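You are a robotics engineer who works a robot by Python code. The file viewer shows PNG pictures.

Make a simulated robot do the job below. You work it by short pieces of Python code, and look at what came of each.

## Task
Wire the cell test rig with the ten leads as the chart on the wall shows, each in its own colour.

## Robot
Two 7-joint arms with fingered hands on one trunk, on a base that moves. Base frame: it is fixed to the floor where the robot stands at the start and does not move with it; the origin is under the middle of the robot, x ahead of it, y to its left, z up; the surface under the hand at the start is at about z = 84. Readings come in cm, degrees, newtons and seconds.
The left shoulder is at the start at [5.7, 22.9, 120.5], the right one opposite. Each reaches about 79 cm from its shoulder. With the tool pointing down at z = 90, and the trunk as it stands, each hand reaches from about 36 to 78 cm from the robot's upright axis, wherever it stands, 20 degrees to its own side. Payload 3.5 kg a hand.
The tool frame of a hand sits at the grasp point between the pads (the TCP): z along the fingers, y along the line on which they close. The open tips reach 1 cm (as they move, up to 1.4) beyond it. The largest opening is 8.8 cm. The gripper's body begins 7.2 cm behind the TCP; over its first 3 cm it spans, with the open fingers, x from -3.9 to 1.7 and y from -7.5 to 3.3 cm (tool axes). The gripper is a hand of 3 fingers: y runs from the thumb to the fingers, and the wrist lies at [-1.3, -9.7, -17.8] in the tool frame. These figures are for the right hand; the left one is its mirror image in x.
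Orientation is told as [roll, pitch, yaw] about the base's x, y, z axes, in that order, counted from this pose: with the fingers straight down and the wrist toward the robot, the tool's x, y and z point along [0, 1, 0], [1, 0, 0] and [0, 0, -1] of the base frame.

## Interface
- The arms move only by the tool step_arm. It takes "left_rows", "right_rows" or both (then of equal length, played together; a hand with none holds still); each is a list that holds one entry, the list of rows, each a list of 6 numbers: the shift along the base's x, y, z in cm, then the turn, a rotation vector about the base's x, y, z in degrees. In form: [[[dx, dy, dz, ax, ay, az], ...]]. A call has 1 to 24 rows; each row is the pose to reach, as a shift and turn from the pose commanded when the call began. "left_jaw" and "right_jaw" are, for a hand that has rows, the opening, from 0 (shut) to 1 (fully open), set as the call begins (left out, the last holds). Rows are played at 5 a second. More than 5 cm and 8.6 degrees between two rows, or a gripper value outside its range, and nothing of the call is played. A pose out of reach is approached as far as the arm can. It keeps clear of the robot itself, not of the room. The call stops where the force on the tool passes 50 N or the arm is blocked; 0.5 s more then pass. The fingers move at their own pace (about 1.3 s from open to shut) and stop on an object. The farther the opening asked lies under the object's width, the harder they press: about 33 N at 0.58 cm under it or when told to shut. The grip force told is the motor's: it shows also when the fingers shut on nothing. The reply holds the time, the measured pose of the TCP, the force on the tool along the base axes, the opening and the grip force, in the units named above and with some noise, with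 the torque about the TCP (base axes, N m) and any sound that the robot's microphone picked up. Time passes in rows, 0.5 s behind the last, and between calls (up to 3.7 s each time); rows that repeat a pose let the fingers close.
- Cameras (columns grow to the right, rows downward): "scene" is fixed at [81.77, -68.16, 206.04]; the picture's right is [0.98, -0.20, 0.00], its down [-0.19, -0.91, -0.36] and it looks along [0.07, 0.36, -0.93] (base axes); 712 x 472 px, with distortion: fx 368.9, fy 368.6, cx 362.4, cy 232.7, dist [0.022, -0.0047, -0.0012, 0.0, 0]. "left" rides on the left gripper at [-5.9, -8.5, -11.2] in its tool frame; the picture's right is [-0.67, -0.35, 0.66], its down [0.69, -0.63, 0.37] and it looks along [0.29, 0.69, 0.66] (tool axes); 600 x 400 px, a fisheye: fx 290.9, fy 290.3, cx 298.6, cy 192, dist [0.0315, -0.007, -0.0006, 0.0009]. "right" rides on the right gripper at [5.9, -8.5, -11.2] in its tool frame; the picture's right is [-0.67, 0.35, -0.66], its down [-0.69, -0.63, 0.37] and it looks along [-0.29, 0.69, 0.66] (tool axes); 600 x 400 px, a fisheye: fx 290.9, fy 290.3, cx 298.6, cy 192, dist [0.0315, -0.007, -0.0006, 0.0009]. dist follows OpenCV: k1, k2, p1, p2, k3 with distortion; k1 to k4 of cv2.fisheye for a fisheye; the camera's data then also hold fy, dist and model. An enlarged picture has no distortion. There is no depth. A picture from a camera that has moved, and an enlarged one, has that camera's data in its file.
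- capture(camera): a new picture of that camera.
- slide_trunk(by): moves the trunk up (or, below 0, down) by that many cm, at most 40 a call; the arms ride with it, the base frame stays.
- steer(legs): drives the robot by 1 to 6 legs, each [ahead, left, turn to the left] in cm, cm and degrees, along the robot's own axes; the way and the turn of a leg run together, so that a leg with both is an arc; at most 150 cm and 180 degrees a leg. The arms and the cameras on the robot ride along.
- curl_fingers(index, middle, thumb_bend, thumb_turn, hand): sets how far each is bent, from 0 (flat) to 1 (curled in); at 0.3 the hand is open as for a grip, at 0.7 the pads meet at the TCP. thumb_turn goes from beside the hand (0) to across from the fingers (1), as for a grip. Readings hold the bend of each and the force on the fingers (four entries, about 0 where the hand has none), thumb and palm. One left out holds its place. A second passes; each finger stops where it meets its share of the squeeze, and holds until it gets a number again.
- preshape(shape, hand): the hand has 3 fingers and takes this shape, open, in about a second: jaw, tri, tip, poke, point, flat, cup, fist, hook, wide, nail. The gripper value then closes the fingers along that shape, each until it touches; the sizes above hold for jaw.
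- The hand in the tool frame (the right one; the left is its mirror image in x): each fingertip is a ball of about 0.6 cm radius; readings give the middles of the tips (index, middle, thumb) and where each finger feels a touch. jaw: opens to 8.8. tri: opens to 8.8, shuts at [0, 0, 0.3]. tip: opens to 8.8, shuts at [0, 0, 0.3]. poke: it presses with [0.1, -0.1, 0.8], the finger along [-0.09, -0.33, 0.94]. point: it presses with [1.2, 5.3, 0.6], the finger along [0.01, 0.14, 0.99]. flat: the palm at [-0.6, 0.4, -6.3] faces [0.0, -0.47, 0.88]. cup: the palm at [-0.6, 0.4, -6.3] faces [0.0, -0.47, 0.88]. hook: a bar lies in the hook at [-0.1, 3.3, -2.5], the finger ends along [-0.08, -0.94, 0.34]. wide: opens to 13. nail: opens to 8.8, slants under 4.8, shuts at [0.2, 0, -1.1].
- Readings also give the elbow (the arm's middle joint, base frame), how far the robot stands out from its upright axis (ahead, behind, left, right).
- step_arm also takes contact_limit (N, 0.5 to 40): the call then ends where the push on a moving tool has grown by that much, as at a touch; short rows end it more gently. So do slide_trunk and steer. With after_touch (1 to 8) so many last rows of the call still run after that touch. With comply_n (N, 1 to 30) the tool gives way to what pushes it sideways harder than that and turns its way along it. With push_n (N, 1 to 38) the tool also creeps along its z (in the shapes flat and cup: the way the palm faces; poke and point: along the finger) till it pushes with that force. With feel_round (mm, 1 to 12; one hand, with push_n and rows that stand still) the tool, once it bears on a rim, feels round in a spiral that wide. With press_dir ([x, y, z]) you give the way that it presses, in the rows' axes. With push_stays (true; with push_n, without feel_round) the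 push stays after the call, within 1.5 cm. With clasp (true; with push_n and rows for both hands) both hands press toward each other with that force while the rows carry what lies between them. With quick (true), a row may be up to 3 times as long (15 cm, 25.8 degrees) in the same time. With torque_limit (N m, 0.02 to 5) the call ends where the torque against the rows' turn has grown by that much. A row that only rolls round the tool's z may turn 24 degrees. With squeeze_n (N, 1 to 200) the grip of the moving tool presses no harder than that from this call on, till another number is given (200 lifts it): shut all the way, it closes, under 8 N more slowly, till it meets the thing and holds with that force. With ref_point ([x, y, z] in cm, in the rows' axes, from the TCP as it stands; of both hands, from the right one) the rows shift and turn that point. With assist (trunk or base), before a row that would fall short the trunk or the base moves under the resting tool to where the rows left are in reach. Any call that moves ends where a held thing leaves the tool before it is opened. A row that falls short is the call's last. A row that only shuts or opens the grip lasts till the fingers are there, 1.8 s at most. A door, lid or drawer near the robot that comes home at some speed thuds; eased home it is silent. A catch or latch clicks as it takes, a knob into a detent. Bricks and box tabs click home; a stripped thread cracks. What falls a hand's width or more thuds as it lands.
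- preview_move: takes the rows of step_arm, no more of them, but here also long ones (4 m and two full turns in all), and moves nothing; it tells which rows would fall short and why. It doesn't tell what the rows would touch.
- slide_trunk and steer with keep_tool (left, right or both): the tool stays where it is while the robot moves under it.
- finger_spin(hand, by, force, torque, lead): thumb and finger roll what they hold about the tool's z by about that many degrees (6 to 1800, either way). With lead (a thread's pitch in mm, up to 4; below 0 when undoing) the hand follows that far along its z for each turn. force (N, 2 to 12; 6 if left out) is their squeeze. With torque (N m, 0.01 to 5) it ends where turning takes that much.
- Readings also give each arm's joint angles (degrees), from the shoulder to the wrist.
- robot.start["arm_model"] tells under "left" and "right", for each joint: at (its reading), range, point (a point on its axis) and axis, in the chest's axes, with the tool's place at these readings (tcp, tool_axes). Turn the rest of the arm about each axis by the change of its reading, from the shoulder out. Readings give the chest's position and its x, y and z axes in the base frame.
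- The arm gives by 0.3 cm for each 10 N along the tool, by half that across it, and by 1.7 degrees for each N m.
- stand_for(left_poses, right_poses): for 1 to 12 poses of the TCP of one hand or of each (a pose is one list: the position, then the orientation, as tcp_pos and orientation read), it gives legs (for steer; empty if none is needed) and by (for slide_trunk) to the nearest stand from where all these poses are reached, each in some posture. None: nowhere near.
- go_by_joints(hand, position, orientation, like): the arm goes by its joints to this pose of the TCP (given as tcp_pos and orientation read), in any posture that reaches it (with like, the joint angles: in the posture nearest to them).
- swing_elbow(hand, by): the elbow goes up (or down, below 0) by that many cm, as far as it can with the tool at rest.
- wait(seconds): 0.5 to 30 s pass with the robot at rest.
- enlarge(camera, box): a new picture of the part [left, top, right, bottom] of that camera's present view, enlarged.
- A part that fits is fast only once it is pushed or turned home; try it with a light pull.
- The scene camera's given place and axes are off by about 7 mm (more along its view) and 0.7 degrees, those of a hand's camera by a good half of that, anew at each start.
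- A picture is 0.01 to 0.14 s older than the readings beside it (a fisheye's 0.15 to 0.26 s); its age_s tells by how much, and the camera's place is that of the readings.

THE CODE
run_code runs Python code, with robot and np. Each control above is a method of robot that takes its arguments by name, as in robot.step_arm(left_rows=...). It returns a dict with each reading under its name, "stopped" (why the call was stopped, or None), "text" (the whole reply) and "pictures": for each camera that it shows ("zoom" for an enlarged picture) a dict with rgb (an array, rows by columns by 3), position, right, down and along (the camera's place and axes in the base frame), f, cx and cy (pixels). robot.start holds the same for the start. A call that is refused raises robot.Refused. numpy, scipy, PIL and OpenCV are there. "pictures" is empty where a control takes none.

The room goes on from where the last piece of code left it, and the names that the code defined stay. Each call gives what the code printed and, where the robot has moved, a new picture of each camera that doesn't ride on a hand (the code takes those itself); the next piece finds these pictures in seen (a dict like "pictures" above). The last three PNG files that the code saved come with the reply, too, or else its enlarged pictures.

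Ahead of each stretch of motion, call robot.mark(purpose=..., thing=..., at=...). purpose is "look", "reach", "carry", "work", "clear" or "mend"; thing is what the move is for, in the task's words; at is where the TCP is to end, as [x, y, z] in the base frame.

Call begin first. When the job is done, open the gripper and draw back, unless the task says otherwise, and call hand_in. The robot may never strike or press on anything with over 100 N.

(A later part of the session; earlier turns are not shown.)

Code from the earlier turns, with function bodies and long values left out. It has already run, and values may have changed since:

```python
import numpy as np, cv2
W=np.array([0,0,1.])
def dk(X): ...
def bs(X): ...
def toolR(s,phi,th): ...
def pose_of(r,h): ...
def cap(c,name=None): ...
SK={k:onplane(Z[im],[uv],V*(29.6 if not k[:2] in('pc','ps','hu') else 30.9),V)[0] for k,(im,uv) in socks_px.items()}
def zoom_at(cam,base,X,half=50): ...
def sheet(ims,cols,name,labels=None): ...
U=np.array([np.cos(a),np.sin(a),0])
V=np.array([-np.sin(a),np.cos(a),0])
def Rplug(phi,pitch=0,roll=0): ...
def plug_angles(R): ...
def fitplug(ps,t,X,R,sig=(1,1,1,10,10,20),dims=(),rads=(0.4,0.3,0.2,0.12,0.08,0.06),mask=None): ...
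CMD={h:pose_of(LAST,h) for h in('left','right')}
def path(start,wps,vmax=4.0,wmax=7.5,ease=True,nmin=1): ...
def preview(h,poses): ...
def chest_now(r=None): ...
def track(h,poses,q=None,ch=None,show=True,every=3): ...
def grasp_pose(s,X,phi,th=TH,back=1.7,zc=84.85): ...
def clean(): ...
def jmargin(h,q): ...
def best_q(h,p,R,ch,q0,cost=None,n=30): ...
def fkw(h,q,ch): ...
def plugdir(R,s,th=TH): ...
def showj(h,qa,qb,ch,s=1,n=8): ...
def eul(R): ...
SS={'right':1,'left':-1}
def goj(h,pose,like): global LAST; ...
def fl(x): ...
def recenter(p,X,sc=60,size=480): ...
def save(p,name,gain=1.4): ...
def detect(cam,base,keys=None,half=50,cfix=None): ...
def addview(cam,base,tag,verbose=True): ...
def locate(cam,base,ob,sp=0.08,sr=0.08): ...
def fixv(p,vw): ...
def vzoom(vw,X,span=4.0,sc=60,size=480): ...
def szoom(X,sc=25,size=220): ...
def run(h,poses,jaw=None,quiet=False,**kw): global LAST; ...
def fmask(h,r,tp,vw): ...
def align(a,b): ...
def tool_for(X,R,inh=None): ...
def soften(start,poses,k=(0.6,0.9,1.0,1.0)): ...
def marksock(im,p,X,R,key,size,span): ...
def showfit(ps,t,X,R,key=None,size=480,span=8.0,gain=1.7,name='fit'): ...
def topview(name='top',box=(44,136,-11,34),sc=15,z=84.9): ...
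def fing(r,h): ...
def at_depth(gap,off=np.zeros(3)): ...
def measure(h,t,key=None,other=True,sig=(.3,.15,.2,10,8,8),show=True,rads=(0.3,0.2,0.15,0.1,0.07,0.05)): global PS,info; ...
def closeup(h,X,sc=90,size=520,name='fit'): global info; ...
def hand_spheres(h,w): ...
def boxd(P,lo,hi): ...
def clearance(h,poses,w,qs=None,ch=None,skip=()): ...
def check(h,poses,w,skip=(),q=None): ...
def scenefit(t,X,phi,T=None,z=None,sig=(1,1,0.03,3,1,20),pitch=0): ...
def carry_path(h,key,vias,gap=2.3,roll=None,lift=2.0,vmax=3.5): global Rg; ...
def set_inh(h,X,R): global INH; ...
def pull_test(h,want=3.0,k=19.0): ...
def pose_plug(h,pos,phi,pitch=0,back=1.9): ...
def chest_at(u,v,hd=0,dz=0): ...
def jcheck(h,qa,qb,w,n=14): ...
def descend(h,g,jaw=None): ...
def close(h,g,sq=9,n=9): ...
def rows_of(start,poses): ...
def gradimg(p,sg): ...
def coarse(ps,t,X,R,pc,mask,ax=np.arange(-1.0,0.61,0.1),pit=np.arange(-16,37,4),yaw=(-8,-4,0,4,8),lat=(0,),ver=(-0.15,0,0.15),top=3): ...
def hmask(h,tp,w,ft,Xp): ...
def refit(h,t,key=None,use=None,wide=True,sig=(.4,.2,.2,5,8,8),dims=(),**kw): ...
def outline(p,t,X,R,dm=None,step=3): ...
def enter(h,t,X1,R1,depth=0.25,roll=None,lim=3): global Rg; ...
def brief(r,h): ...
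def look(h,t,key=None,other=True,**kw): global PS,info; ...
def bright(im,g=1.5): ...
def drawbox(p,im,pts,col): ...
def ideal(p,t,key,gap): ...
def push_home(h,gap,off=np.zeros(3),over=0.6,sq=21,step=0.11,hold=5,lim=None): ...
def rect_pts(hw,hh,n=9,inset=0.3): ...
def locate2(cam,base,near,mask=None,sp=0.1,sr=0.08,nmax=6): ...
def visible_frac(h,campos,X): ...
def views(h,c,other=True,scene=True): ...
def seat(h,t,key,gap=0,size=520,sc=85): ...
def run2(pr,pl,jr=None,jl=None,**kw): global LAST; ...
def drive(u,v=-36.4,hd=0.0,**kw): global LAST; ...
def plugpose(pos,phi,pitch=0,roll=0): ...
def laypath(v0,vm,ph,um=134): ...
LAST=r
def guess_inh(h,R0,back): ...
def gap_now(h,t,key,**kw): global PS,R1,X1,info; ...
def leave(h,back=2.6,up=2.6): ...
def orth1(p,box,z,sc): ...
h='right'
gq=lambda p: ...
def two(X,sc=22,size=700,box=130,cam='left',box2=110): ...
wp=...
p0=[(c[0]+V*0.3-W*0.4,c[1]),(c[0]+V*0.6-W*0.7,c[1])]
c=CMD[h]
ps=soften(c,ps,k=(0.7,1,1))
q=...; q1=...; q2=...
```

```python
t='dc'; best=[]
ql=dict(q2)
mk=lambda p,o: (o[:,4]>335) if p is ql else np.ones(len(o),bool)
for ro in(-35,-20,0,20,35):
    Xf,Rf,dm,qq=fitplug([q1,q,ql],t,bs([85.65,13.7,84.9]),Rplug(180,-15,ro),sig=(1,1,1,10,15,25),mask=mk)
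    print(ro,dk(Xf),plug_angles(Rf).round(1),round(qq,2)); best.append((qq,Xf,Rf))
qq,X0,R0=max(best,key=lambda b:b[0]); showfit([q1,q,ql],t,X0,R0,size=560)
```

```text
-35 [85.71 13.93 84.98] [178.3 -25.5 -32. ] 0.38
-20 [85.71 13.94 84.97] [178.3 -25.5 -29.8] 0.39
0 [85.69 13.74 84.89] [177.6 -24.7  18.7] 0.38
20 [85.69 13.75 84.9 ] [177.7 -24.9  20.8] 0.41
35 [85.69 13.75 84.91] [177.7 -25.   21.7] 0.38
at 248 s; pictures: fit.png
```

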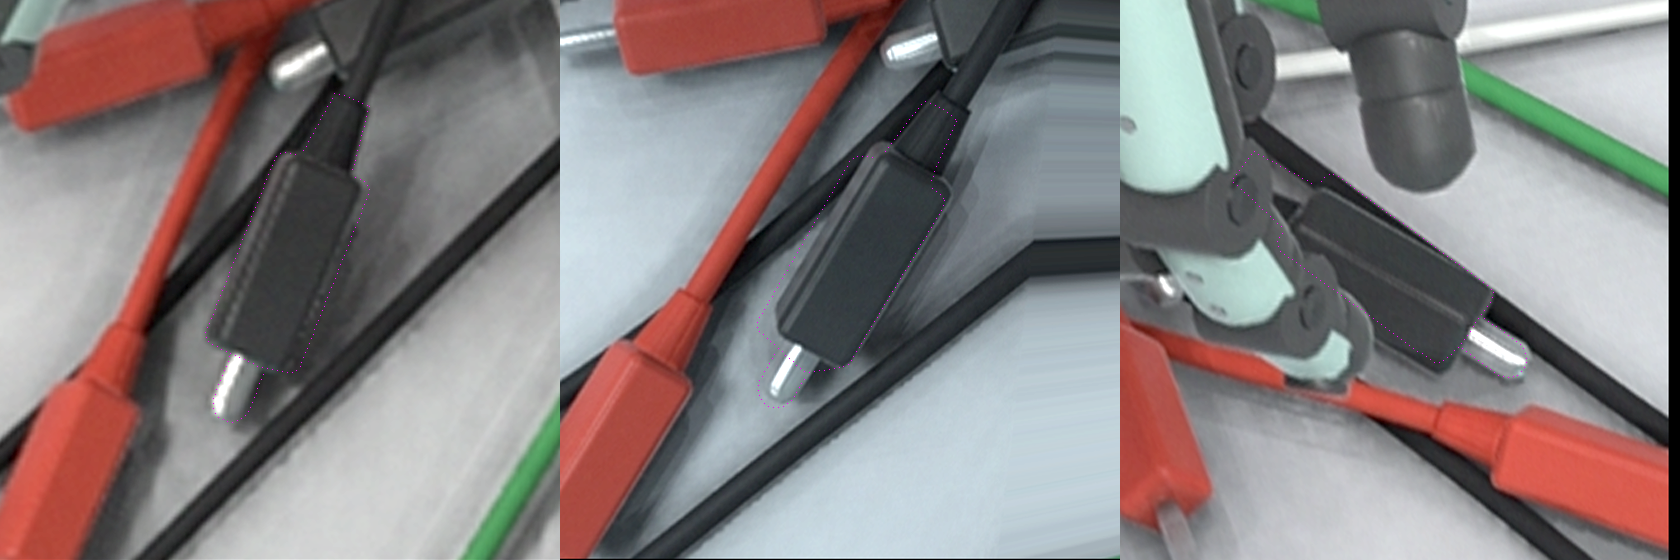

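```python
best=[]
for ro in(-30,-20,-10):
    Xf,Rf,dm,qq=fitplug([q1,ql],t,bs([85.68,13.8,84.95]),Rplug(178,-22,ro),sig=(1,1,1,10,15,15),mask=mk,rads=(0.2,0.12,0.08,0.06))
    print(ro,dk(Xf),plug_angles(Rf).round(1),round(qq,2)); best.append((qq,Xf,Rf))
qq,X0,R0=max(best,key=lambda b:b[0]); showfit([q1,q,ql],t,X0,R0,size=560)
def grasp3(h,X,Rp,th=40,back=2.0,dz=0.0):
    R=Rp@Rplug(0).T@toolR(SS[h],0,th); return X-Rp[:,0]*back+W*dz-R[:,2]*0.28,R
g=grasp3(h,X0,R0,th=44,back=2.05)
pre=(g[0]+W*2.5,g[1]); ps=path(CMD[h],[(g[0]+W*4.5-U*1.0,g[1]),pre],ease=False)+path(pre,[g],vmax=0.9,ease=False)
check(h,ps,2.05); print(dk(g[0]))
```

```text
-30 [85.61 13.74 84.95] [177.1 -23.6 -21. ] 0.53
-20 [85.61 13.74 84.95] [177.1 -23.6 -20.4] 0.55
-10 [85.61 13.74 84.95] [177.  -23.6 -20. ] 0.55
  check 7 rows {'dev': (2.5, 'wrist', 2), 'desk': (1.11, 'tip2', 6), 'wall': (16.1, 'wrist', 2), 'plugs': (5.0, 'palm3:ps_5', 6), 'arm': (35.42, 'imcp', 0)} | ik ok False [ 73.  31. -88.  11. -70. 128.  31.] | every row is in reach
[85.78 15.72 86.02]
at 248 s; pictures: scene, fit.png
```

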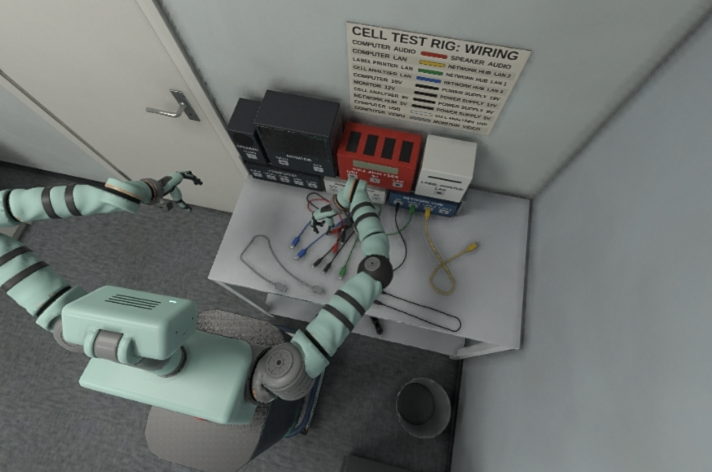

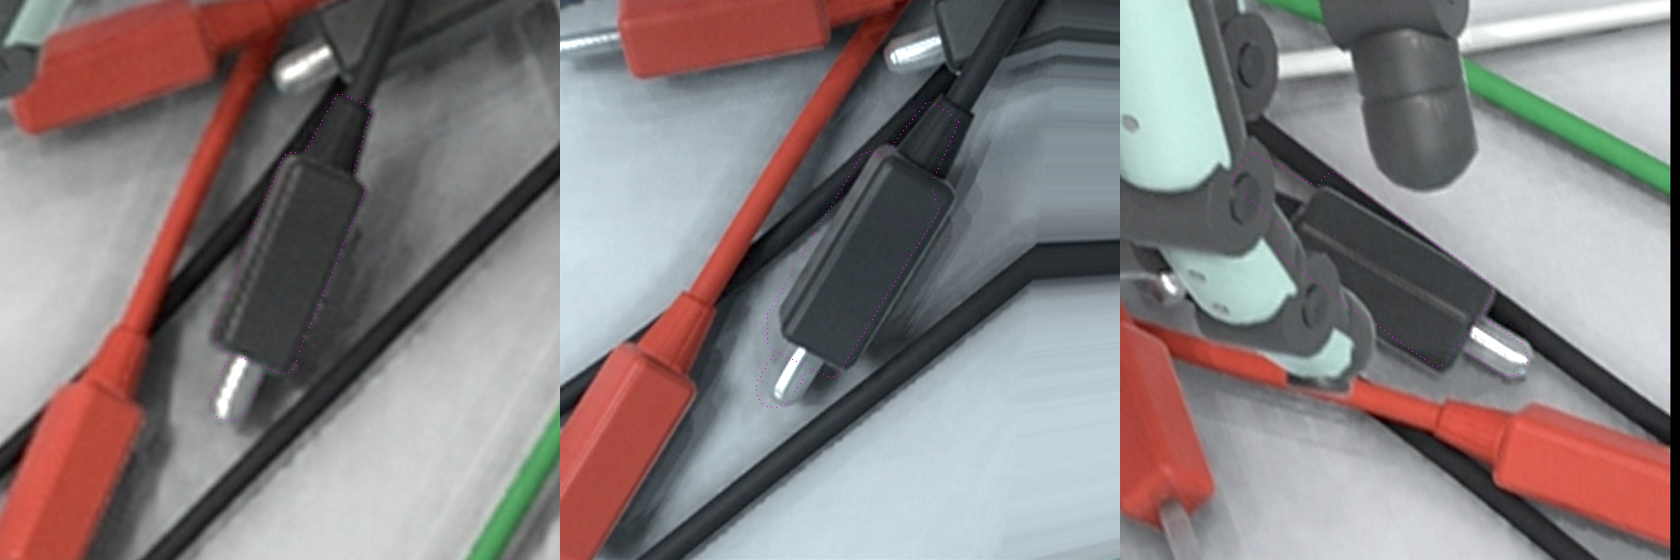

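```python
R0=Rplug(177,-20.5,-20); X0=bs([85.63,13.76,84.95])
for ro,th in((-20,40),(-15,40),(-12,40),(-12,36),(-8,40)):
    g=grasp3(h,X0,Rplug(177,-20.5,ro),th=th,back=2.05)
    tr=track(h,path(CMD[h],[g]),show=False); print(ro,th,tr[-1][1],tr[-1][0].round(0),tr[-1][2][5].round(1))
```

```text
-20 40 True [ 72.  32. -86.  14. -69. 125.  33.] [99.7 23.6 98.4]
-15 40 True [ 72.  40. -83.  31. -66. 110.  49.] [98.9 23.3 99.5]
-12 40 True [ 72.  42. -83.  36. -66. 105.  55.] [ 98.3  23.1 100.1]
-12 36 True [ 71.  47. -80.  45. -64.  96.  60.] [ 98.4  21.9 100.6]
-8 40 True [ 73.  44. -83.  41. -67. 100.  62.] [ 97.5  22.8 100.9]
at 248 s; pictures: none, as the robot has not moved
```

```python
g=grasp3(h,X0,Rplug(177,-20.5,-14),th=39,back=2.05)
ps=path(CMD[h],[(g[0]+W*4.0-U*0.5,g[1]),(g[0]+W*1.8,g[1],1.5),(g[0]+W*0.4,g[1],1.5)],ease=False)+[(g[0]+W*0.1,g[1]),g]
if check(h,ps,2.05):
    robot.mark(purpose='reach',thing='black lead (plug on top of the pile)',at=fl(g[0]))
    r=run(h,ps,jaw=2.05); fing(r,h)
    b=cap(h); vw=locate(h,b,[]); Xc=X0-R0[:,0]*1.5; q=vzoom(vw,Xc,span=7,sc=80,size=560); bl=cap('left'); vl=locate2('left',bl,SK['ps_19']); q2=vzoom(vl,Xc,span=8,sc=80,size=560)
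    sheet([gq(q),gq(q2)],2,'fit'); clean()
```

```text
check 7 rows {'dev': (3.5, 'wrist', 0), 'desk': (1.25, 'tip2', 6), 'wall': (17.1, 'wrist', 0), 'plugs': (5.64, 'palm3:ps_5', 6), 'arm': (38.01, 'imcp', 0)} | ik ok True [ 72.  42. -82.  36. -66. 106.  53.] | every row is in reach
t 250.1 right tcp [85.98 15.46 85.74] ang [176.9 -21.4 -14.2] F [-0.5 -0.2 -0.4] w 2.11 gf 0.1 q [72, 44, -83, 39, -64, 103, 54] {}
   tips [[0.01, 1.58, 0.37], [-0.74, -0.33, -4.02], [-0.03, -1.69, 0.2]] ff [0.0, 0.0, 0.0, 0.0, 0.0, 0.0] touch None bend [0.59, 0.93, 0.59, 1.0]
at 250 s; pictures: scene, fit.png
```

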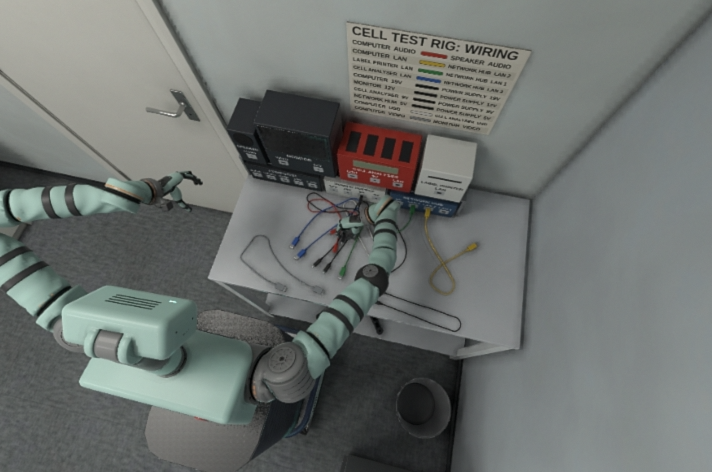

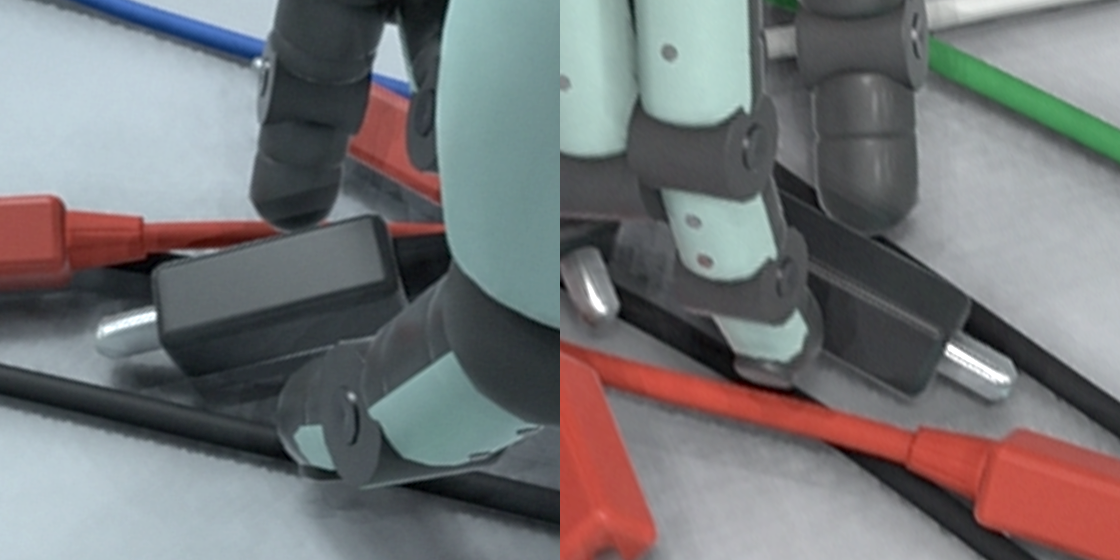

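```python
r=close(h,g,sq=9,n=7)
tp=CMD[h]; pm=pose_of(r,h); print(dk(pm[0]-tp[0]))
INH=guess_inh(h,Rplug(177,-20.5,-18),2.0)
X1,R1=look(h,t,None,other=True,pit=(-8,-4,0,4,8),top=2)
```

```text
t 252.2 right tcp [86.01 15.47 85.74] ang [176.9 -21.5 -14.3] F [-0.   0.3 -0.7] w 0.75 gf 9.2 q [72, 44, -83, 39, -64, 103, 54] {}
   tips [[0.1, 0.75, 0.31], [-0.67, -0.12, -4.74], [0.07, -1.14, 0.22]] ff [8.3, 0.1, 0.0, 0.0, 8.4, 0.0] touch [[0.17, 0.45, 0.33], None, [0.01, -0.71, 0.19]] bend [0.67, 0.99, 0.66, 1.0]
[ 0.22 -0.3  -0.19]
  cams {'right': (17, 0.9, np.float64(0.06))}
  cand 0.62 [86.01 13.85 84.7 ] [-179.4  -24.6  -18.2] q 0.48 pinch [-2.   -0.1   0.12] 
  cand 0.6 [86.09 13.61 85.25] [-178.2  -14.4  -18.4] q 0.46 pinch [-2.04 -0.06 -0.12]
at 252 s; pictures: scene, fit.png
```

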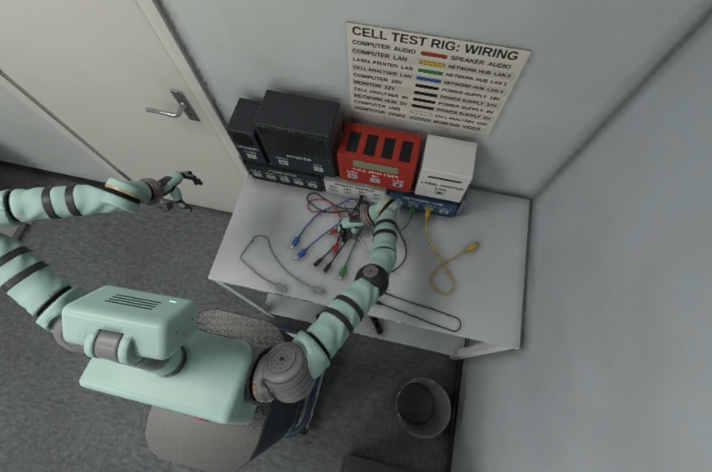

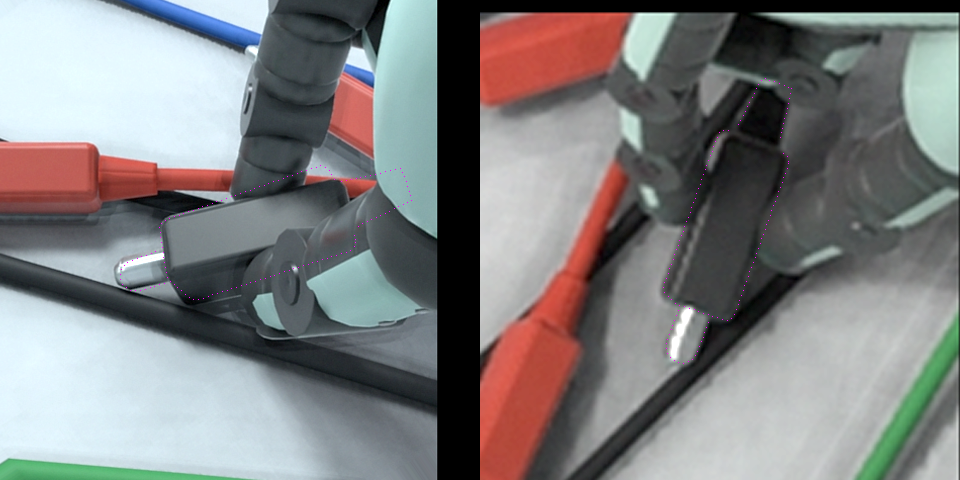

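```python
CMD[h]=(pm[0],CMD[h][1]); INH=guess_inh(h,Rplug(178.5,-20,-17),2.0)
c=CMD[h]
wp=[(c[0]+W*2.5,c[1],1.5),plugpose((92,10,92),195,-5,-10),plugpose((102,5,94),225,5,-3),plugpose((111,2,95),240,10,-3)]
ps=soften(c,path(c,wp,vmax=2.8),k=(0.7,1,1))
if check(h,ps,0.8):
    robot.mark(purpose='work',thing='draw the black lead out from under the blue one',at=fl(ps[-1][0]))
    r=run(h,ps); print(dk(pose_of(r,h)[0]-CMD[h][0]))
    T=topview('top',(60,120,-10,34),sc=20)
    bl=cap('left'); X=bs([80,24,85]); save(recenter(zoom_at('left',bl,X,150),X,28,800),'left'); clean()
```

```text
check 16 rows {'dev': (1.25, 'wrist', 5), 'desk': (2.02, 'tip2', 0), 'wall': (14.85, 'wrist', 5), 'plugs': (6.31, 'palm2:ps_5', 0), 'arm': (40.39, 'elbow', 5)} | ik ok True [  96.   57. -128.   65. -110.  139.    4.] | every row is in reach
t 255.5 right tcp [108.82   3.29  94.92] ang [-121.1    8.2    0.6] F [ 0.  -0.5 -1.3] w 0.75 gf 9.0 q [96, 57, -129, 66, -108, 138, 5] {}
[-0.13  0.34  0.11]
at 256 s; pictures: scene, top.png, left.png
```

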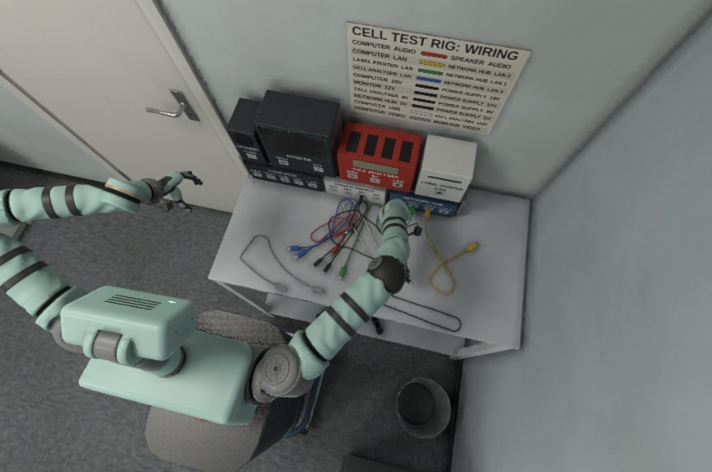

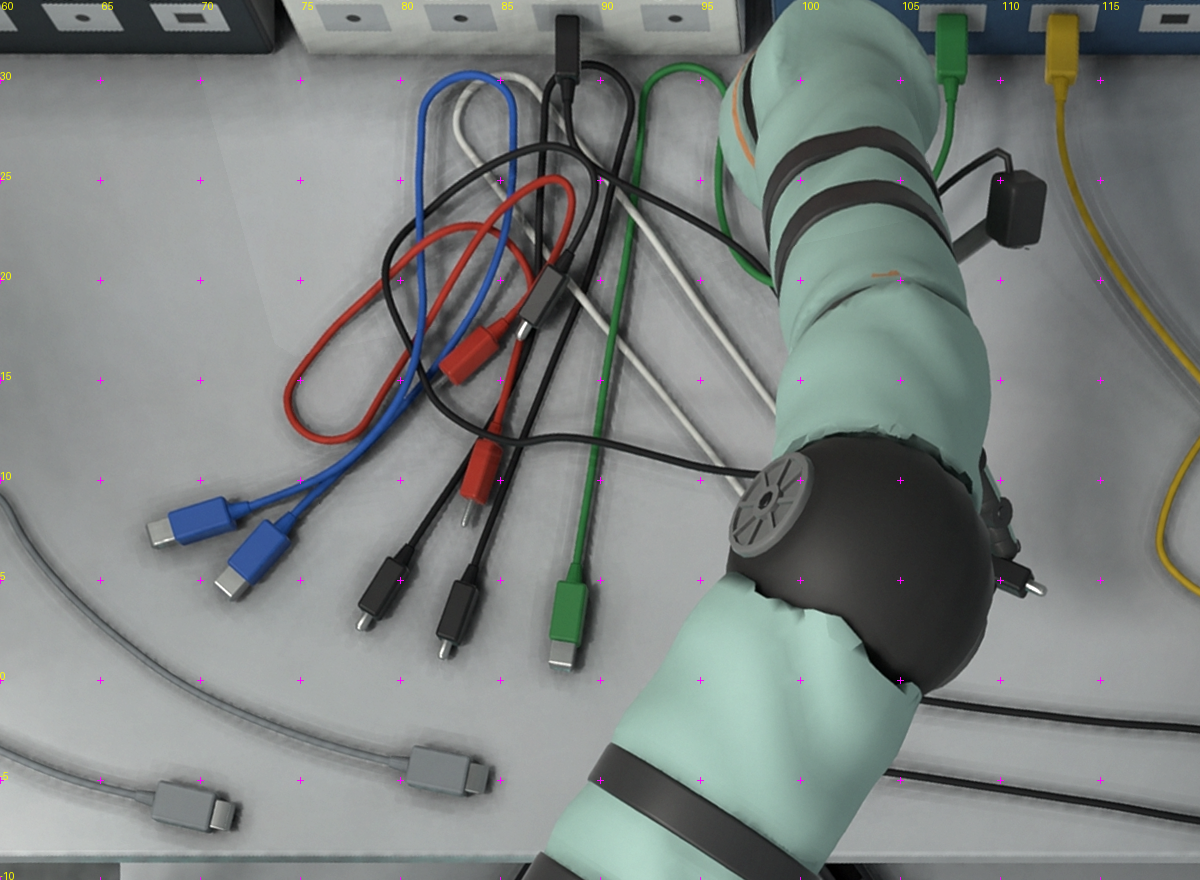

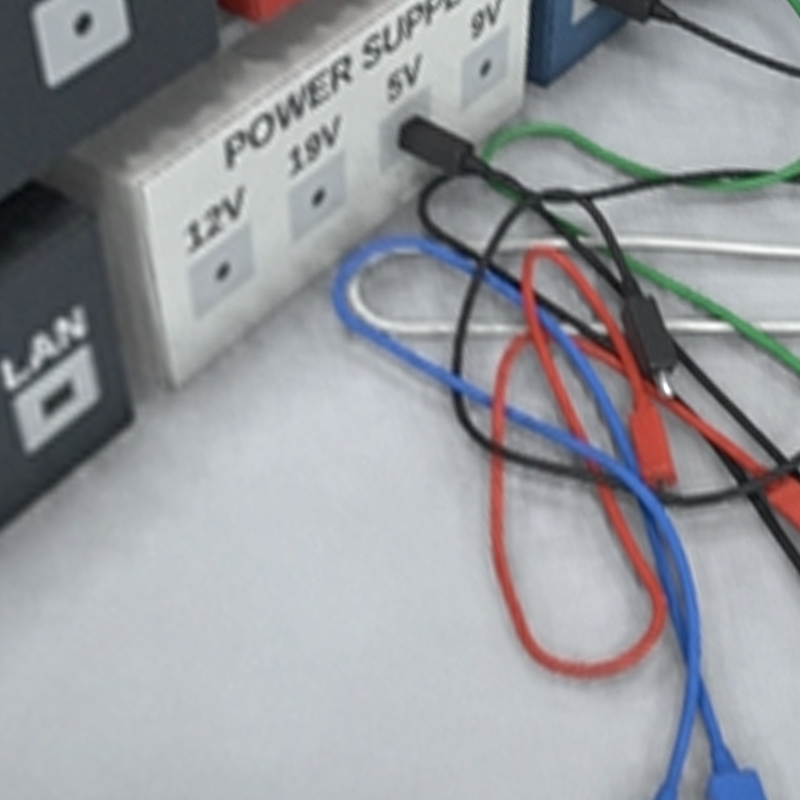

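```python
ims=[]
g2=lambda p:(255*np.clip(p['rgb']/255.*1.6,0,1)**0.7).astype(np.uint8)
for (u,v) in [(83,22.5),(81,15)]:
    X=bs([u,v,84.9]); ims.append(g2(szoom(X,62,640)))
for (u,v) in [(83,22.5),(81,15)]:
    X=bs([u,v,84.9]); ims.append(gq(recenter(zoom_at('left',bl,X,60),X,62,640)))
sheet(ims,2,'weave'); clean()
```

```text
at 256 s; pictures: weave.png
```

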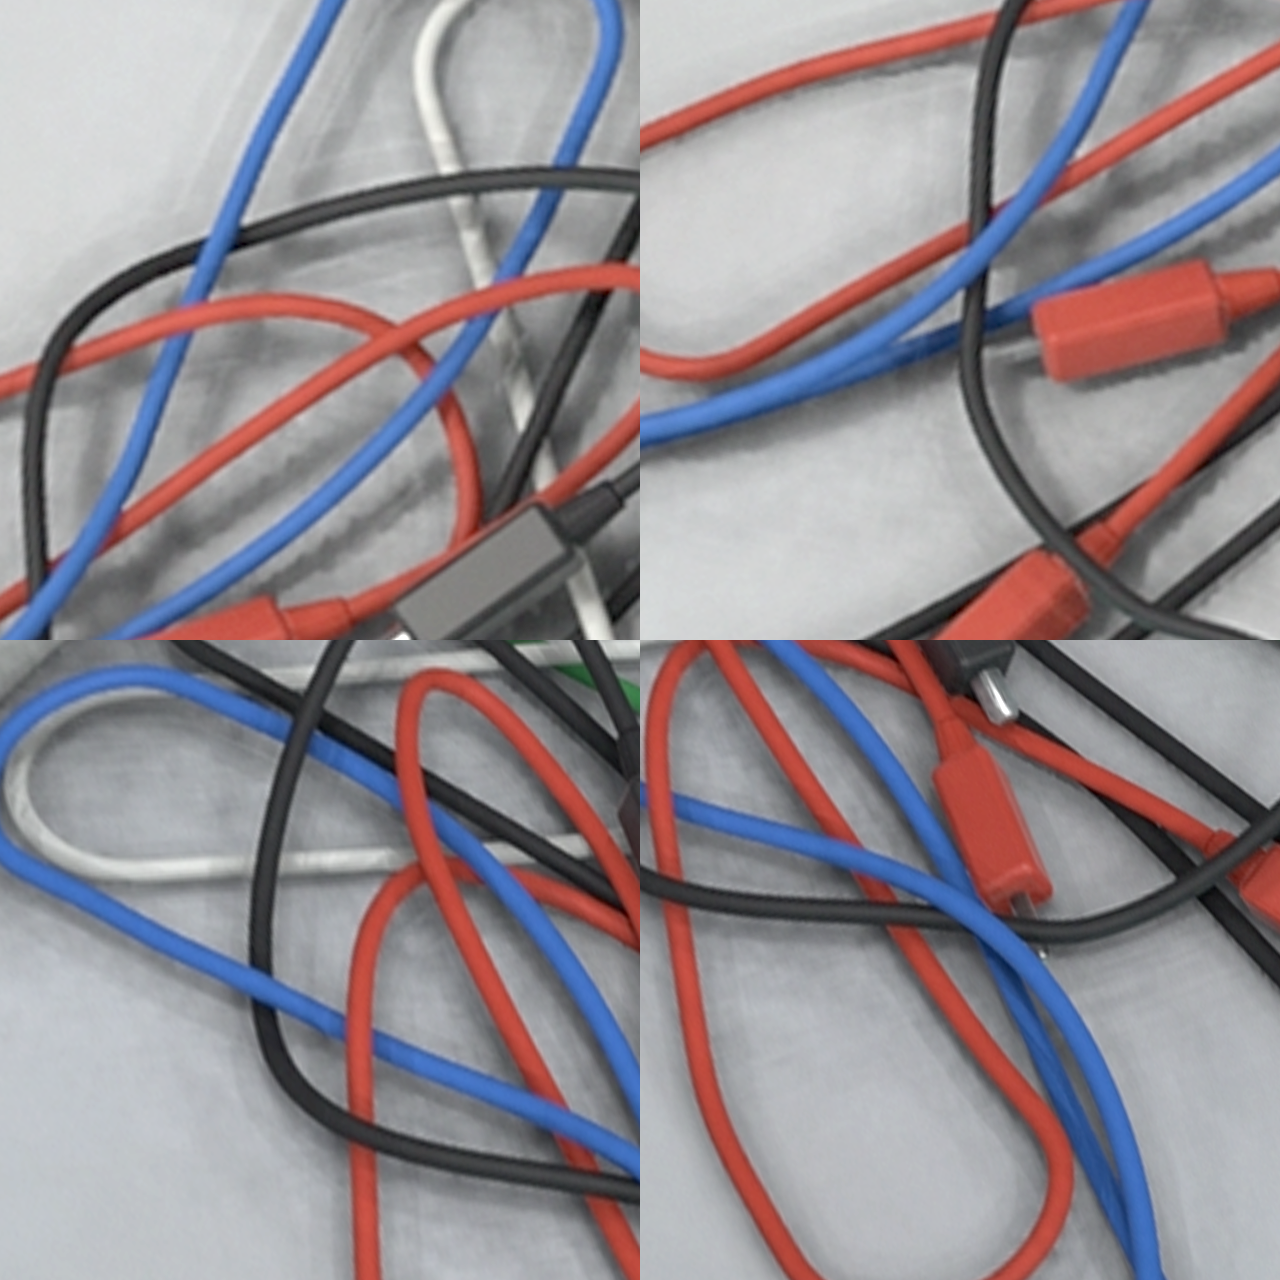

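```python
XB,RB_,p1=scenefit('lan',bs([68.7,7.5,0]),105); showfit([p1],'lan',XB,RB_)
L='left'; CMD[L]=pose_of(LAST,L); print(dk(CMD[L][0]),plugdir(CMD[L][1],-1))
ph=plug_angles(RB_)[0]
gl=grasp_pose(-1,XB-RB_[:,0]*1.25,ph-180,th=10,back=0,zc=84.95)
psl=path(CMD[L],[(gl[0]+W*7-U*3,gl[1]),(gl[0]+W*2.2,gl[1]),(gl[0]+W*0.5,gl[1],1.5)],ease=True)+[(gl[0]+W*0.12,gl[1]),gl]
check(L,psl,2.4); tr=track(L,psl,every=4)
```

```text
  scene fit [68.66  7.55 84.82] [107.2  -0.1  -1.1] 0.87
[ 46.23   8.22 113.93] [-85.29 -24.9    0.22]
  check 14 rows {'dev': (19.78, 'ipip', 0), 'desk': (1.16, 'tip2', 13), 'wall': (33.38, 'ipip', 0), 'plugs': (24.0, 'idip:ps_5', 9), 'arm': (22.65, 'cam', 9)} | ik ok True [  77.   17.  -85.   97.   67. -109.  157.] | every row is in reach
0 True [ 129.   81. -106.  131.   96.  -66.  112.] elb [ 18. -15. 135.] wr [ 43.  -2. 130.]
4 True [114.  50. -99. 126.  84. -83. 150.] elb [ 30.  -4. 131.] wr [ 56.  -3. 119.]
8 True [ 97.  22. -97. 105.  79. -98. 164.] elb [ 41.   0. 119.] wr [ 67.  -3. 107.]
12 True [  80.   17.  -88.   97.   69. -107.  158.] elb [ 41.  -1. 110.] wr [ 69.  -3. 103.]
13 True [  77.   17.  -85.   97.   67. -109.  157.] elb [ 40.  -1. 108.] wr [ 69.  -3. 103.]
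at 256 s; pictures: scene, fit.png
```

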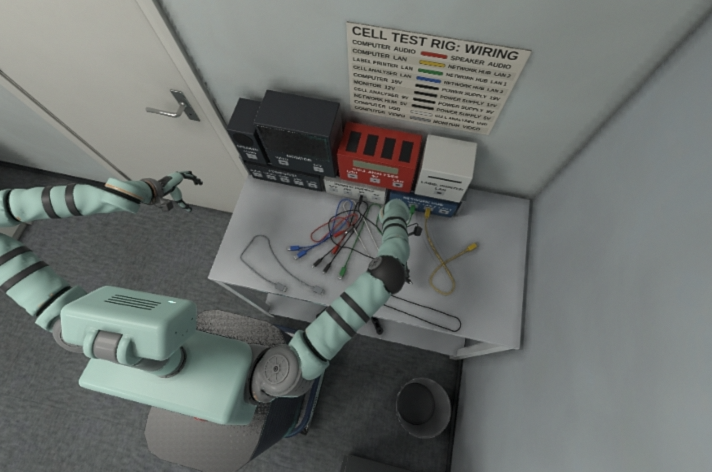

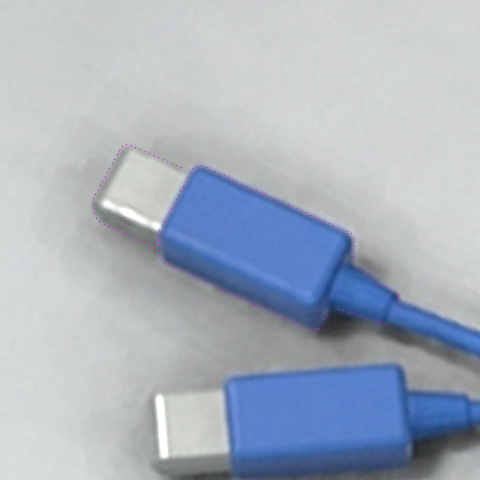

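```python
robot.mark(purpose='reach',thing='blue lead (free its end from the weave)',at=fl(gl[0]))
LAST=robot.preshape(shape='tip',hand='left')
r=run(L,psl,jaw=2.35); fing(r,L); print(dk(pose_of(r,L)[0]-CMD[L][0]))
def handpic(h,Xc,sc=80,size=560,span=7):
    b=cap(h); vw=locate(h,b,[]); q=vzoom(vw,Xc,span=span,sc=sc,size=size); q1=szoom(Xc,sc,size); sheet([gq(q),gq(q1)],2,'fit'); clean()
handpic(L,XB-RB_[:,0]*1.2)
```

```text
t 260.3 left tcp [69.8   7.85 85.3 ] ang [-72.9 -30.1   0. ] F [ 1.3 -0.1 -0.4] w 2.56 gf 0.1 q [102, 13, -110, 98, 75, -84, 168] {}
   tips [[-0.03, 1.8, 0.35], [0.75, -0.23, -3.87], [0.05, -1.84, 0.24]] ff [0.0, 0.1, 0.0, 0.1, 0.0, 0.0] touch None bend [0.59, 0.93, 0.58, 1.0]
[-0.01 -0.06  0.07]
at 260 s; pictures: scene, fit.png
```

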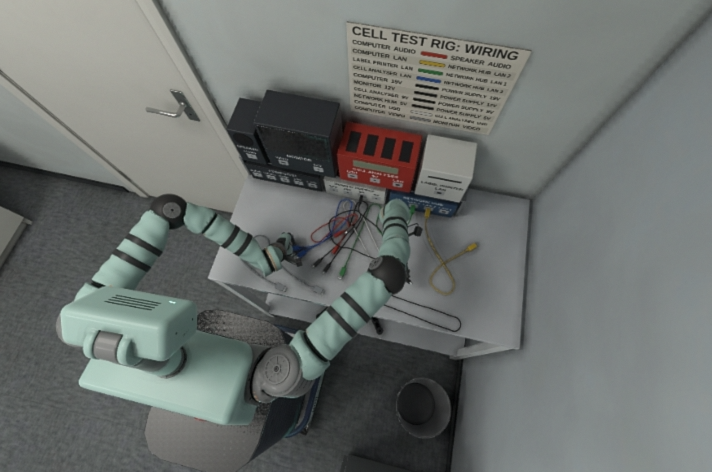

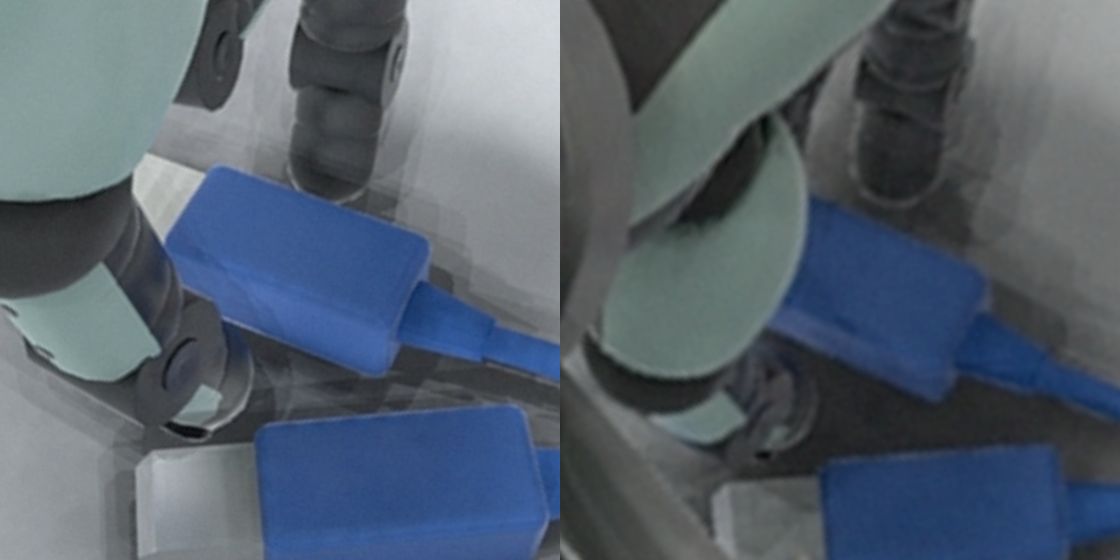

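```python
r=close(L,gl,sq=8,n=7)
def gp(h,u,v,z,phi,th):  # pinch-centre pose
    return grasp_pose(SS[h],bs([u,v,0]),phi,th=th,back=0,zc=z)
wp=[(gl[0]+W*2.0,gl[1],1.5),gp(L,67.5,10.5,91,-77,10),gp(L,64,15.5,90,-82,10),gp(L,63,17,85.6,-84,10)+(2.5,),gp(L,63,17,85.1,-84,10)+(1,)]
psl=soften(CMD[L],path(CMD[L],wp,vmax=2.6,ease=False),k=(0.8,1))
if check(L,psl,1.1):
    robot.mark(purpose='carry',thing='blue lead (its end to the left, out of the weave)',at=fl(psl[-1][0]))
    r=run(L,psl); fing(r,L)
    T=topview('top',(50,100,-10,34),sc=22)
```

```text
t 262.7 left tcp [69.81  7.86 85.3 ] ang [-72.9 -30.1   0. ] F [ 0.6 -0.5 -0.6] w 1.26 gf 7.9 q [102, 13, -110, 98, 75, -84, 168] {}
   tips [[-0.04, 0.95, 0.36], [0.75, -0.32, -4.9], [0.01, -1.26, 0.22]] ff [6.3, 0.1, 0.1, 0.0, 6.2, 0.0] touch [[-0.12, 0.67, 0.22], None, [-0.02, -0.8, 0.23]] bend [0.66, 1.0, 0.63, 1.0]
  check 11 rows {'dev': (11.04, 'imcp', 8), 'desk': (1.31, 'tip2', 10), 'wall': (24.64, 'imcp', 8), 'plugs': (24.12, 'ipip:ps_5', 0), 'arm': (22.54, 'cam', 1)} | ik ok True [ 74.  31. -80.  92.  57. -81. 122.] | every row is in reach
t 265.3 left tcp [62.96 17.   85.44] ang [-83.8 -30.1   0. ] F [-0.1 -0.8 -0.4] w 1.26 gf 7.6 q [96, 29, -109, 93, 62, -63, 137] {}
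   tips [[-0.04, 0.95, 0.36], [0.69, -0.2, -4.87], [0.01, -1.26, 0.22]] ff [6.3, 0.0, 0.0, 0.0, 6.4, 0.0] touch [[-0.06, 0.73, 0.23], None, [-0.05, -0.79, 0.21]] bend [0.66, 1.0, 0.63, 1.0]
at 265 s; pictures: scene, top.png
```

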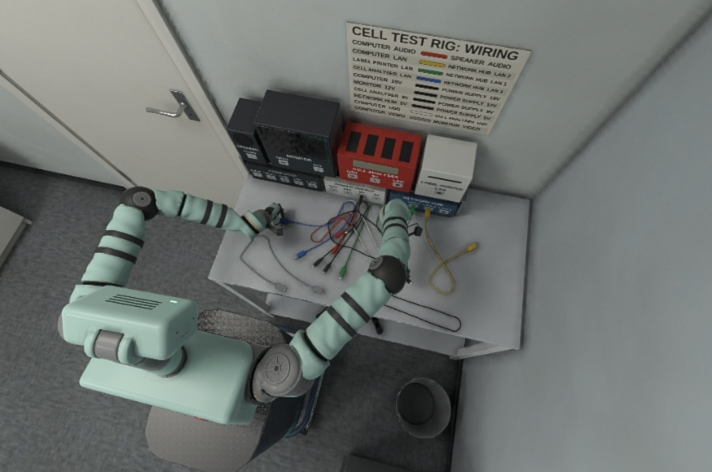

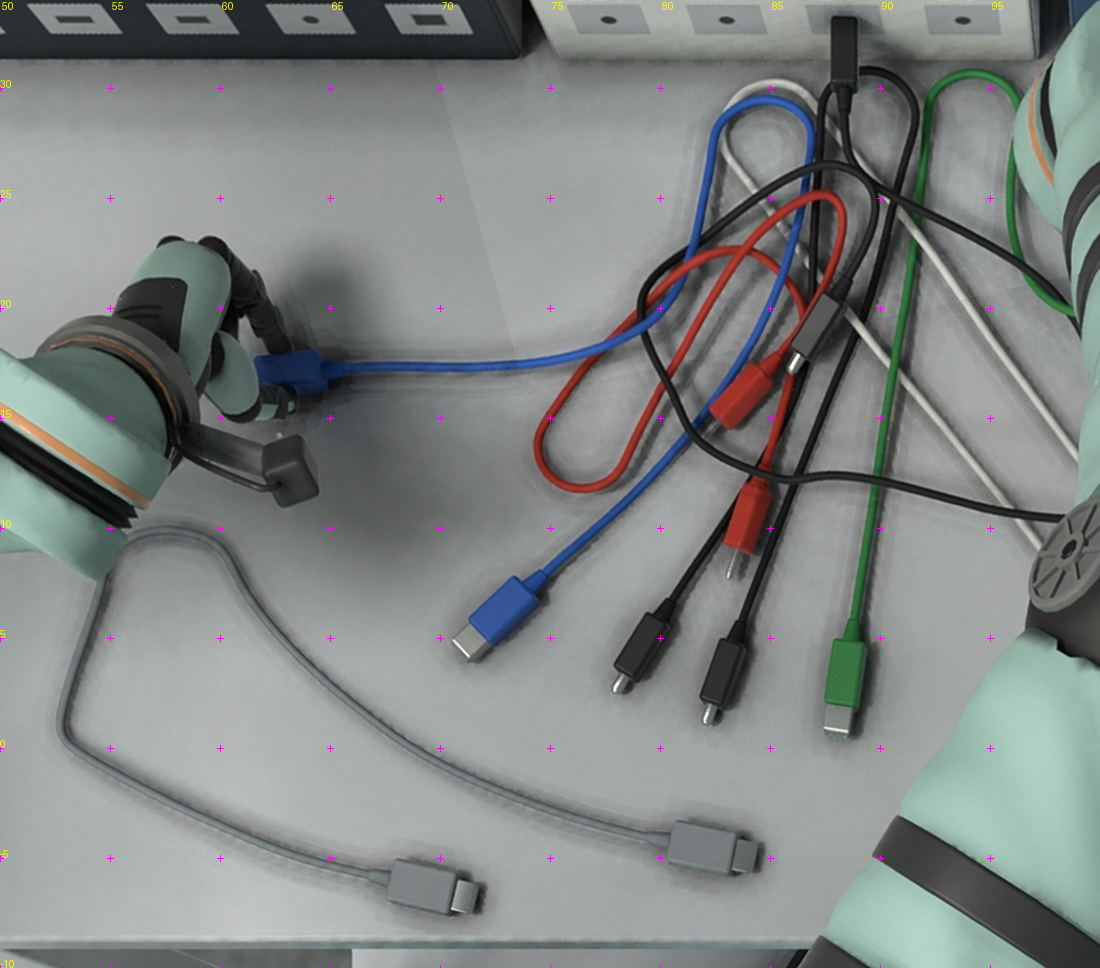

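```python
h='right'
c=CMD[h]
for ph in(170,180,190):
    wp=[plugpose((98,1,99),225,10,-3),plugpose((80,0,101),205,10,-3),plugpose((62,5,97),ph+5,5,-3),plugpose((52,3,90),ph,0,-3),plugpose((49,-2,85.0),ph,0,-3)]
    ps=path(c,wp,vmax=3.6); tr=track(h,ps,show=False); print(ph,all(x[1] for x in tr),[x[0].round(0).tolist() for x in tr[::5]+tr[-1:]])
c=CMD[L]
psl=[(c[0]+V*0.6-W*0.1,c[1]),(c[0]+V*1.0-W*0.2,c[1])]
park=(bs([36,4,110]),toolR(-1,-120,20))
psl2=[psl[-1],(psl[-1][0]+W*0.4,c[1])]; psl2+=path(psl2[-1],[(c[0]+W*5+V,c[1]),(bs([50,12,101]),toolR(-1,-100,15)),park],ease=False); psl2=soften(c,psl2,k=(0.7,1))
check(L,psl+psl2,2.4); tr=track(L,psl2,every=4)
```

```text
170 True [[97.0, 57.0, -128.0, 66.0, -107.0, 140.0, 7.0], [97.0, 54.0, -110.0, 75.0, -87.0, 139.0, 45.0], [90.0, 45.0, -90.0, 76.0, -64.0, 110.0, 95.0], [86.0, 29.0, -84.0, 66.0, -57.0, 76.0, 125.0], [81.0, 16.0, -91.0, 69.0, -56.0, 51.0, 138.0], [81.0, 16.0, -91.0, 69.0, -56.0, 51.0, 138.0]]
180 True [[97.0, 57.0, -128.0, 66.0, -107.0, 140.0, 7.0], [97.0, 54.0, -110.0, 75.0, -87.0, 139.0, 45.0], [91.0, 44.0, -91.0, 74.0, -66.0, 113.0, 92.0], [88.0, 22.0, -85.0, 55.0, -61.0, 91.0, 111.0], [80.0, 10.0, -87.0, 57.0, -62.0, 67.0, 125.0], [80.0, 10.0, -87.0, 57.0, -62.0, 67.0, 125.0]]
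190 True [[97.0, 57.0, -128.0, 66.0, -107.0, 140.0, 7.0], [97.0, 54.0, -110.0, 75.0, -87.0, 139.0, 46.0], [92.0, 42.0, -92.0, 73.0, -67.0, 116.0, 88.0], [90.0, 13.0, -88.0, 42.0, -66.0, 107.0, 95.0], [81.0, 1.0, -86.0, 43.0, -67.0, 83.0, 109.0], [81.0, 1.0, -86.0, 43.0, -67.0, 83.0, 109.0]]
  check 16 rows {'dev': (9.95, 'ipip', 4), 'desk': (1.11, 'tip2', 1), 'wall': (23.55, 'ipip', 4), 'plugs': (25.11, 'imcp:ps_5', 1), 'arm': (27.57, 'cam', 4)} | ik ok True [ 79. 107. -67. 123. 139. -55.  19.] | every row is in reach
0 True [  92.   29. -104.   89.   62.  -64.  132.] elb [ 36.   0. 117.] wr [ 60.   8. 102.]
4 True [ 92.  44. -90. 104.  70. -71. 119.] elb [ 29.  -1. 120.] wr [ 55.   7. 112.]
8 True [ 89.  80. -81. 125.  85. -54.  82.] elb [ 15. -12. 125.] wr [ 39.   3. 120.]
12 True [ 85. 106. -74. 124. 135. -53.  23.] elb [ 11. -25. 128.] wr [ 26.  -0. 126.]
13 True [ 85. 107. -73. 123. 139. -54.  19.] elb [ 11. -26. 128.] wr [ 25.  -1. 126.]
at 265 s; pictures: scene
```

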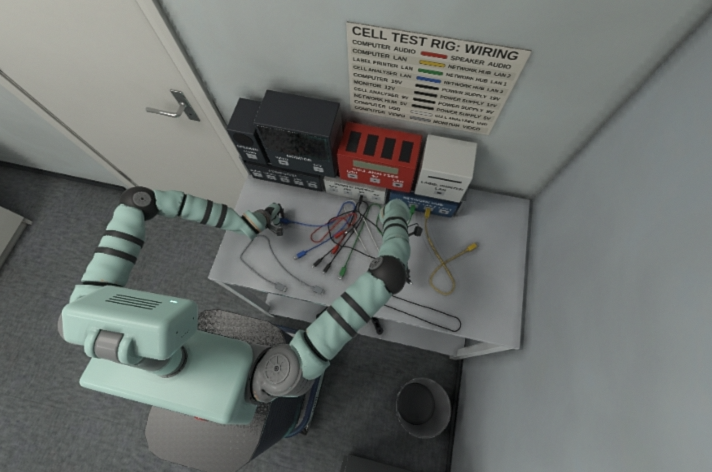

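```python
def body(h,pose,q,w,ch=None):
    HS=hand_spheres(h,w); C=dk(pose[0]+HS[:,:3]@pose[1].T); rad=HS[:,3]
    Ps=dk(fkw(h,q,ch or chest_now())[2]); f=np.linspace(0,1,6)[:,None]
    return np.r_[C,Ps[3]*(1-f)+Ps[5]*f,Ps[1]*(1-f)+Ps[3]*f],np.r_[rad,[5.5]*12]
def check2(pr,pl,wr=2.4,wl=2.4):
    n=max(len(pr),len(pl)); pr=pr+[pr[-1]]*(n-len(pr)); pl=pl+[pl[-1]]*(n-len(pl))
    tr=track('right',pr,show=False); tl=track('left',pl,show=False); ds=[]
    for i in range(n):
        A,ra=body('right',pr[i],tr[i][0],wr); B,rb=body('left',pl[i],tl[i][0],wl)
        ds.append((np.linalg.norm(A[:,None]-B[None],axis=2)-ra[:,None]-rb[None]).min())
    print('  check2',n,'rows; arms apart',round(min(ds),1),'at',int(np.argmin(ds)),'ik',all(x[1] for x in tr),all(x[1] for x in tl)); return min(ds)
c=CMD[L]
psl=[(c[0]+V*0.6-W*0.1,c[1]),(c[0]+V*1.0-W*0.2,c[1])]
robot.mark(purpose='carry',thing='blue lead (set its end down)',at=fl(psl[-1][0]))
r=run(L,psl)
c=CMD[L]; park=(bs([34,6,110]),toolR(-1,-90,15))
psl2=[c,(c[0]+W*0.4,c[1])]; psl2+=path(psl2[-1],[(c[0]+W*5,c[1]),(bs([50,13,101]),toolR(-1,-88,13)),park],ease=False); psl2=soften(c,psl2,k=(0.7,1))
c=CMD[h]; ph=160
wp=[plugpose((98,0,100),225,10,-3),plugpose((80,-1,102),200,10,-3),plugpose((63,5,98),170,5,-3),plugpose((53,4,91),ph,0,-3),plugpose((49.3,-1.5,86),ph,0,-3),plugpose((49,-2,85.0),ph,0,-3)+(1,)]
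ps=soften(c,path(c,wp,vmax=3.8),k=(0.7,1))
ok=check(L,psl2,2.4); check2(ps,psl2,0.8,2.4); print(len(ps),preview(h,ps)['text'][:200]); tr=track(h,ps,every=5)
```

```text
t 266.0 left tcp [62.95 17.99 85.25] ang [-83.8 -30.1  -0.1] F [ 0.7  0.1 -0.2] w 1.29 gf 8.2 q [96, 29, -108, 90, 62, -62, 135] {}
  check 14 rows {'dev': (9.95, 'ipip', 2), 'desk': (1.11, 'tip2', 0), 'wall': (23.55, 'ipip', 2), 'plugs': (25.11, 'imcp:ps_5', 0), 'arm': (27.57, 'cam', 2)} | ik ok True [ 89. 109. -74. 132. 105. -58.  72.] | every row is in reach
  check2 22 rows; arms apart 21.3 at 17 ik True True
22 right hand would fall short: row 13, 14, 15, 16, 17, 18, 19, 20, 21, 22 (row 13: the arm would meet the other arm; short by 2.0 cm and 3.0 degrees; the last pose is in reach with the trunk moved by -1
0 True [  97.   58. -128.   67. -108.  140.    8.] elb [103.  -5. 123.] wr [101.  18. 107.]
5 True [  97.   57. -108.   79.  -85.  137.   51.] elb [102.  -5. 124.] wr [ 90.  18. 112.]
10 True [ 89.  48. -88.  80. -59. 101. 106.] elb [ 99.  -3. 120.] wr [ 80.  18. 113.]
15 True [ 86.  32. -87.  75. -53.  59. 138.] elb [ 92.  -0. 115.] wr [ 69.  16. 107.]
20 True [  86.   21. -101.   79.  -41.   31.  146.] elb [ 86.  -0. 113.] wr [63.  8. 99.]
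21 True [  87.   20. -102.   79.  -38.   31.  144.] elb [ 86.  -0. 113.] wr [63.  8. 98.]
at 266 s; pictures: scene
```

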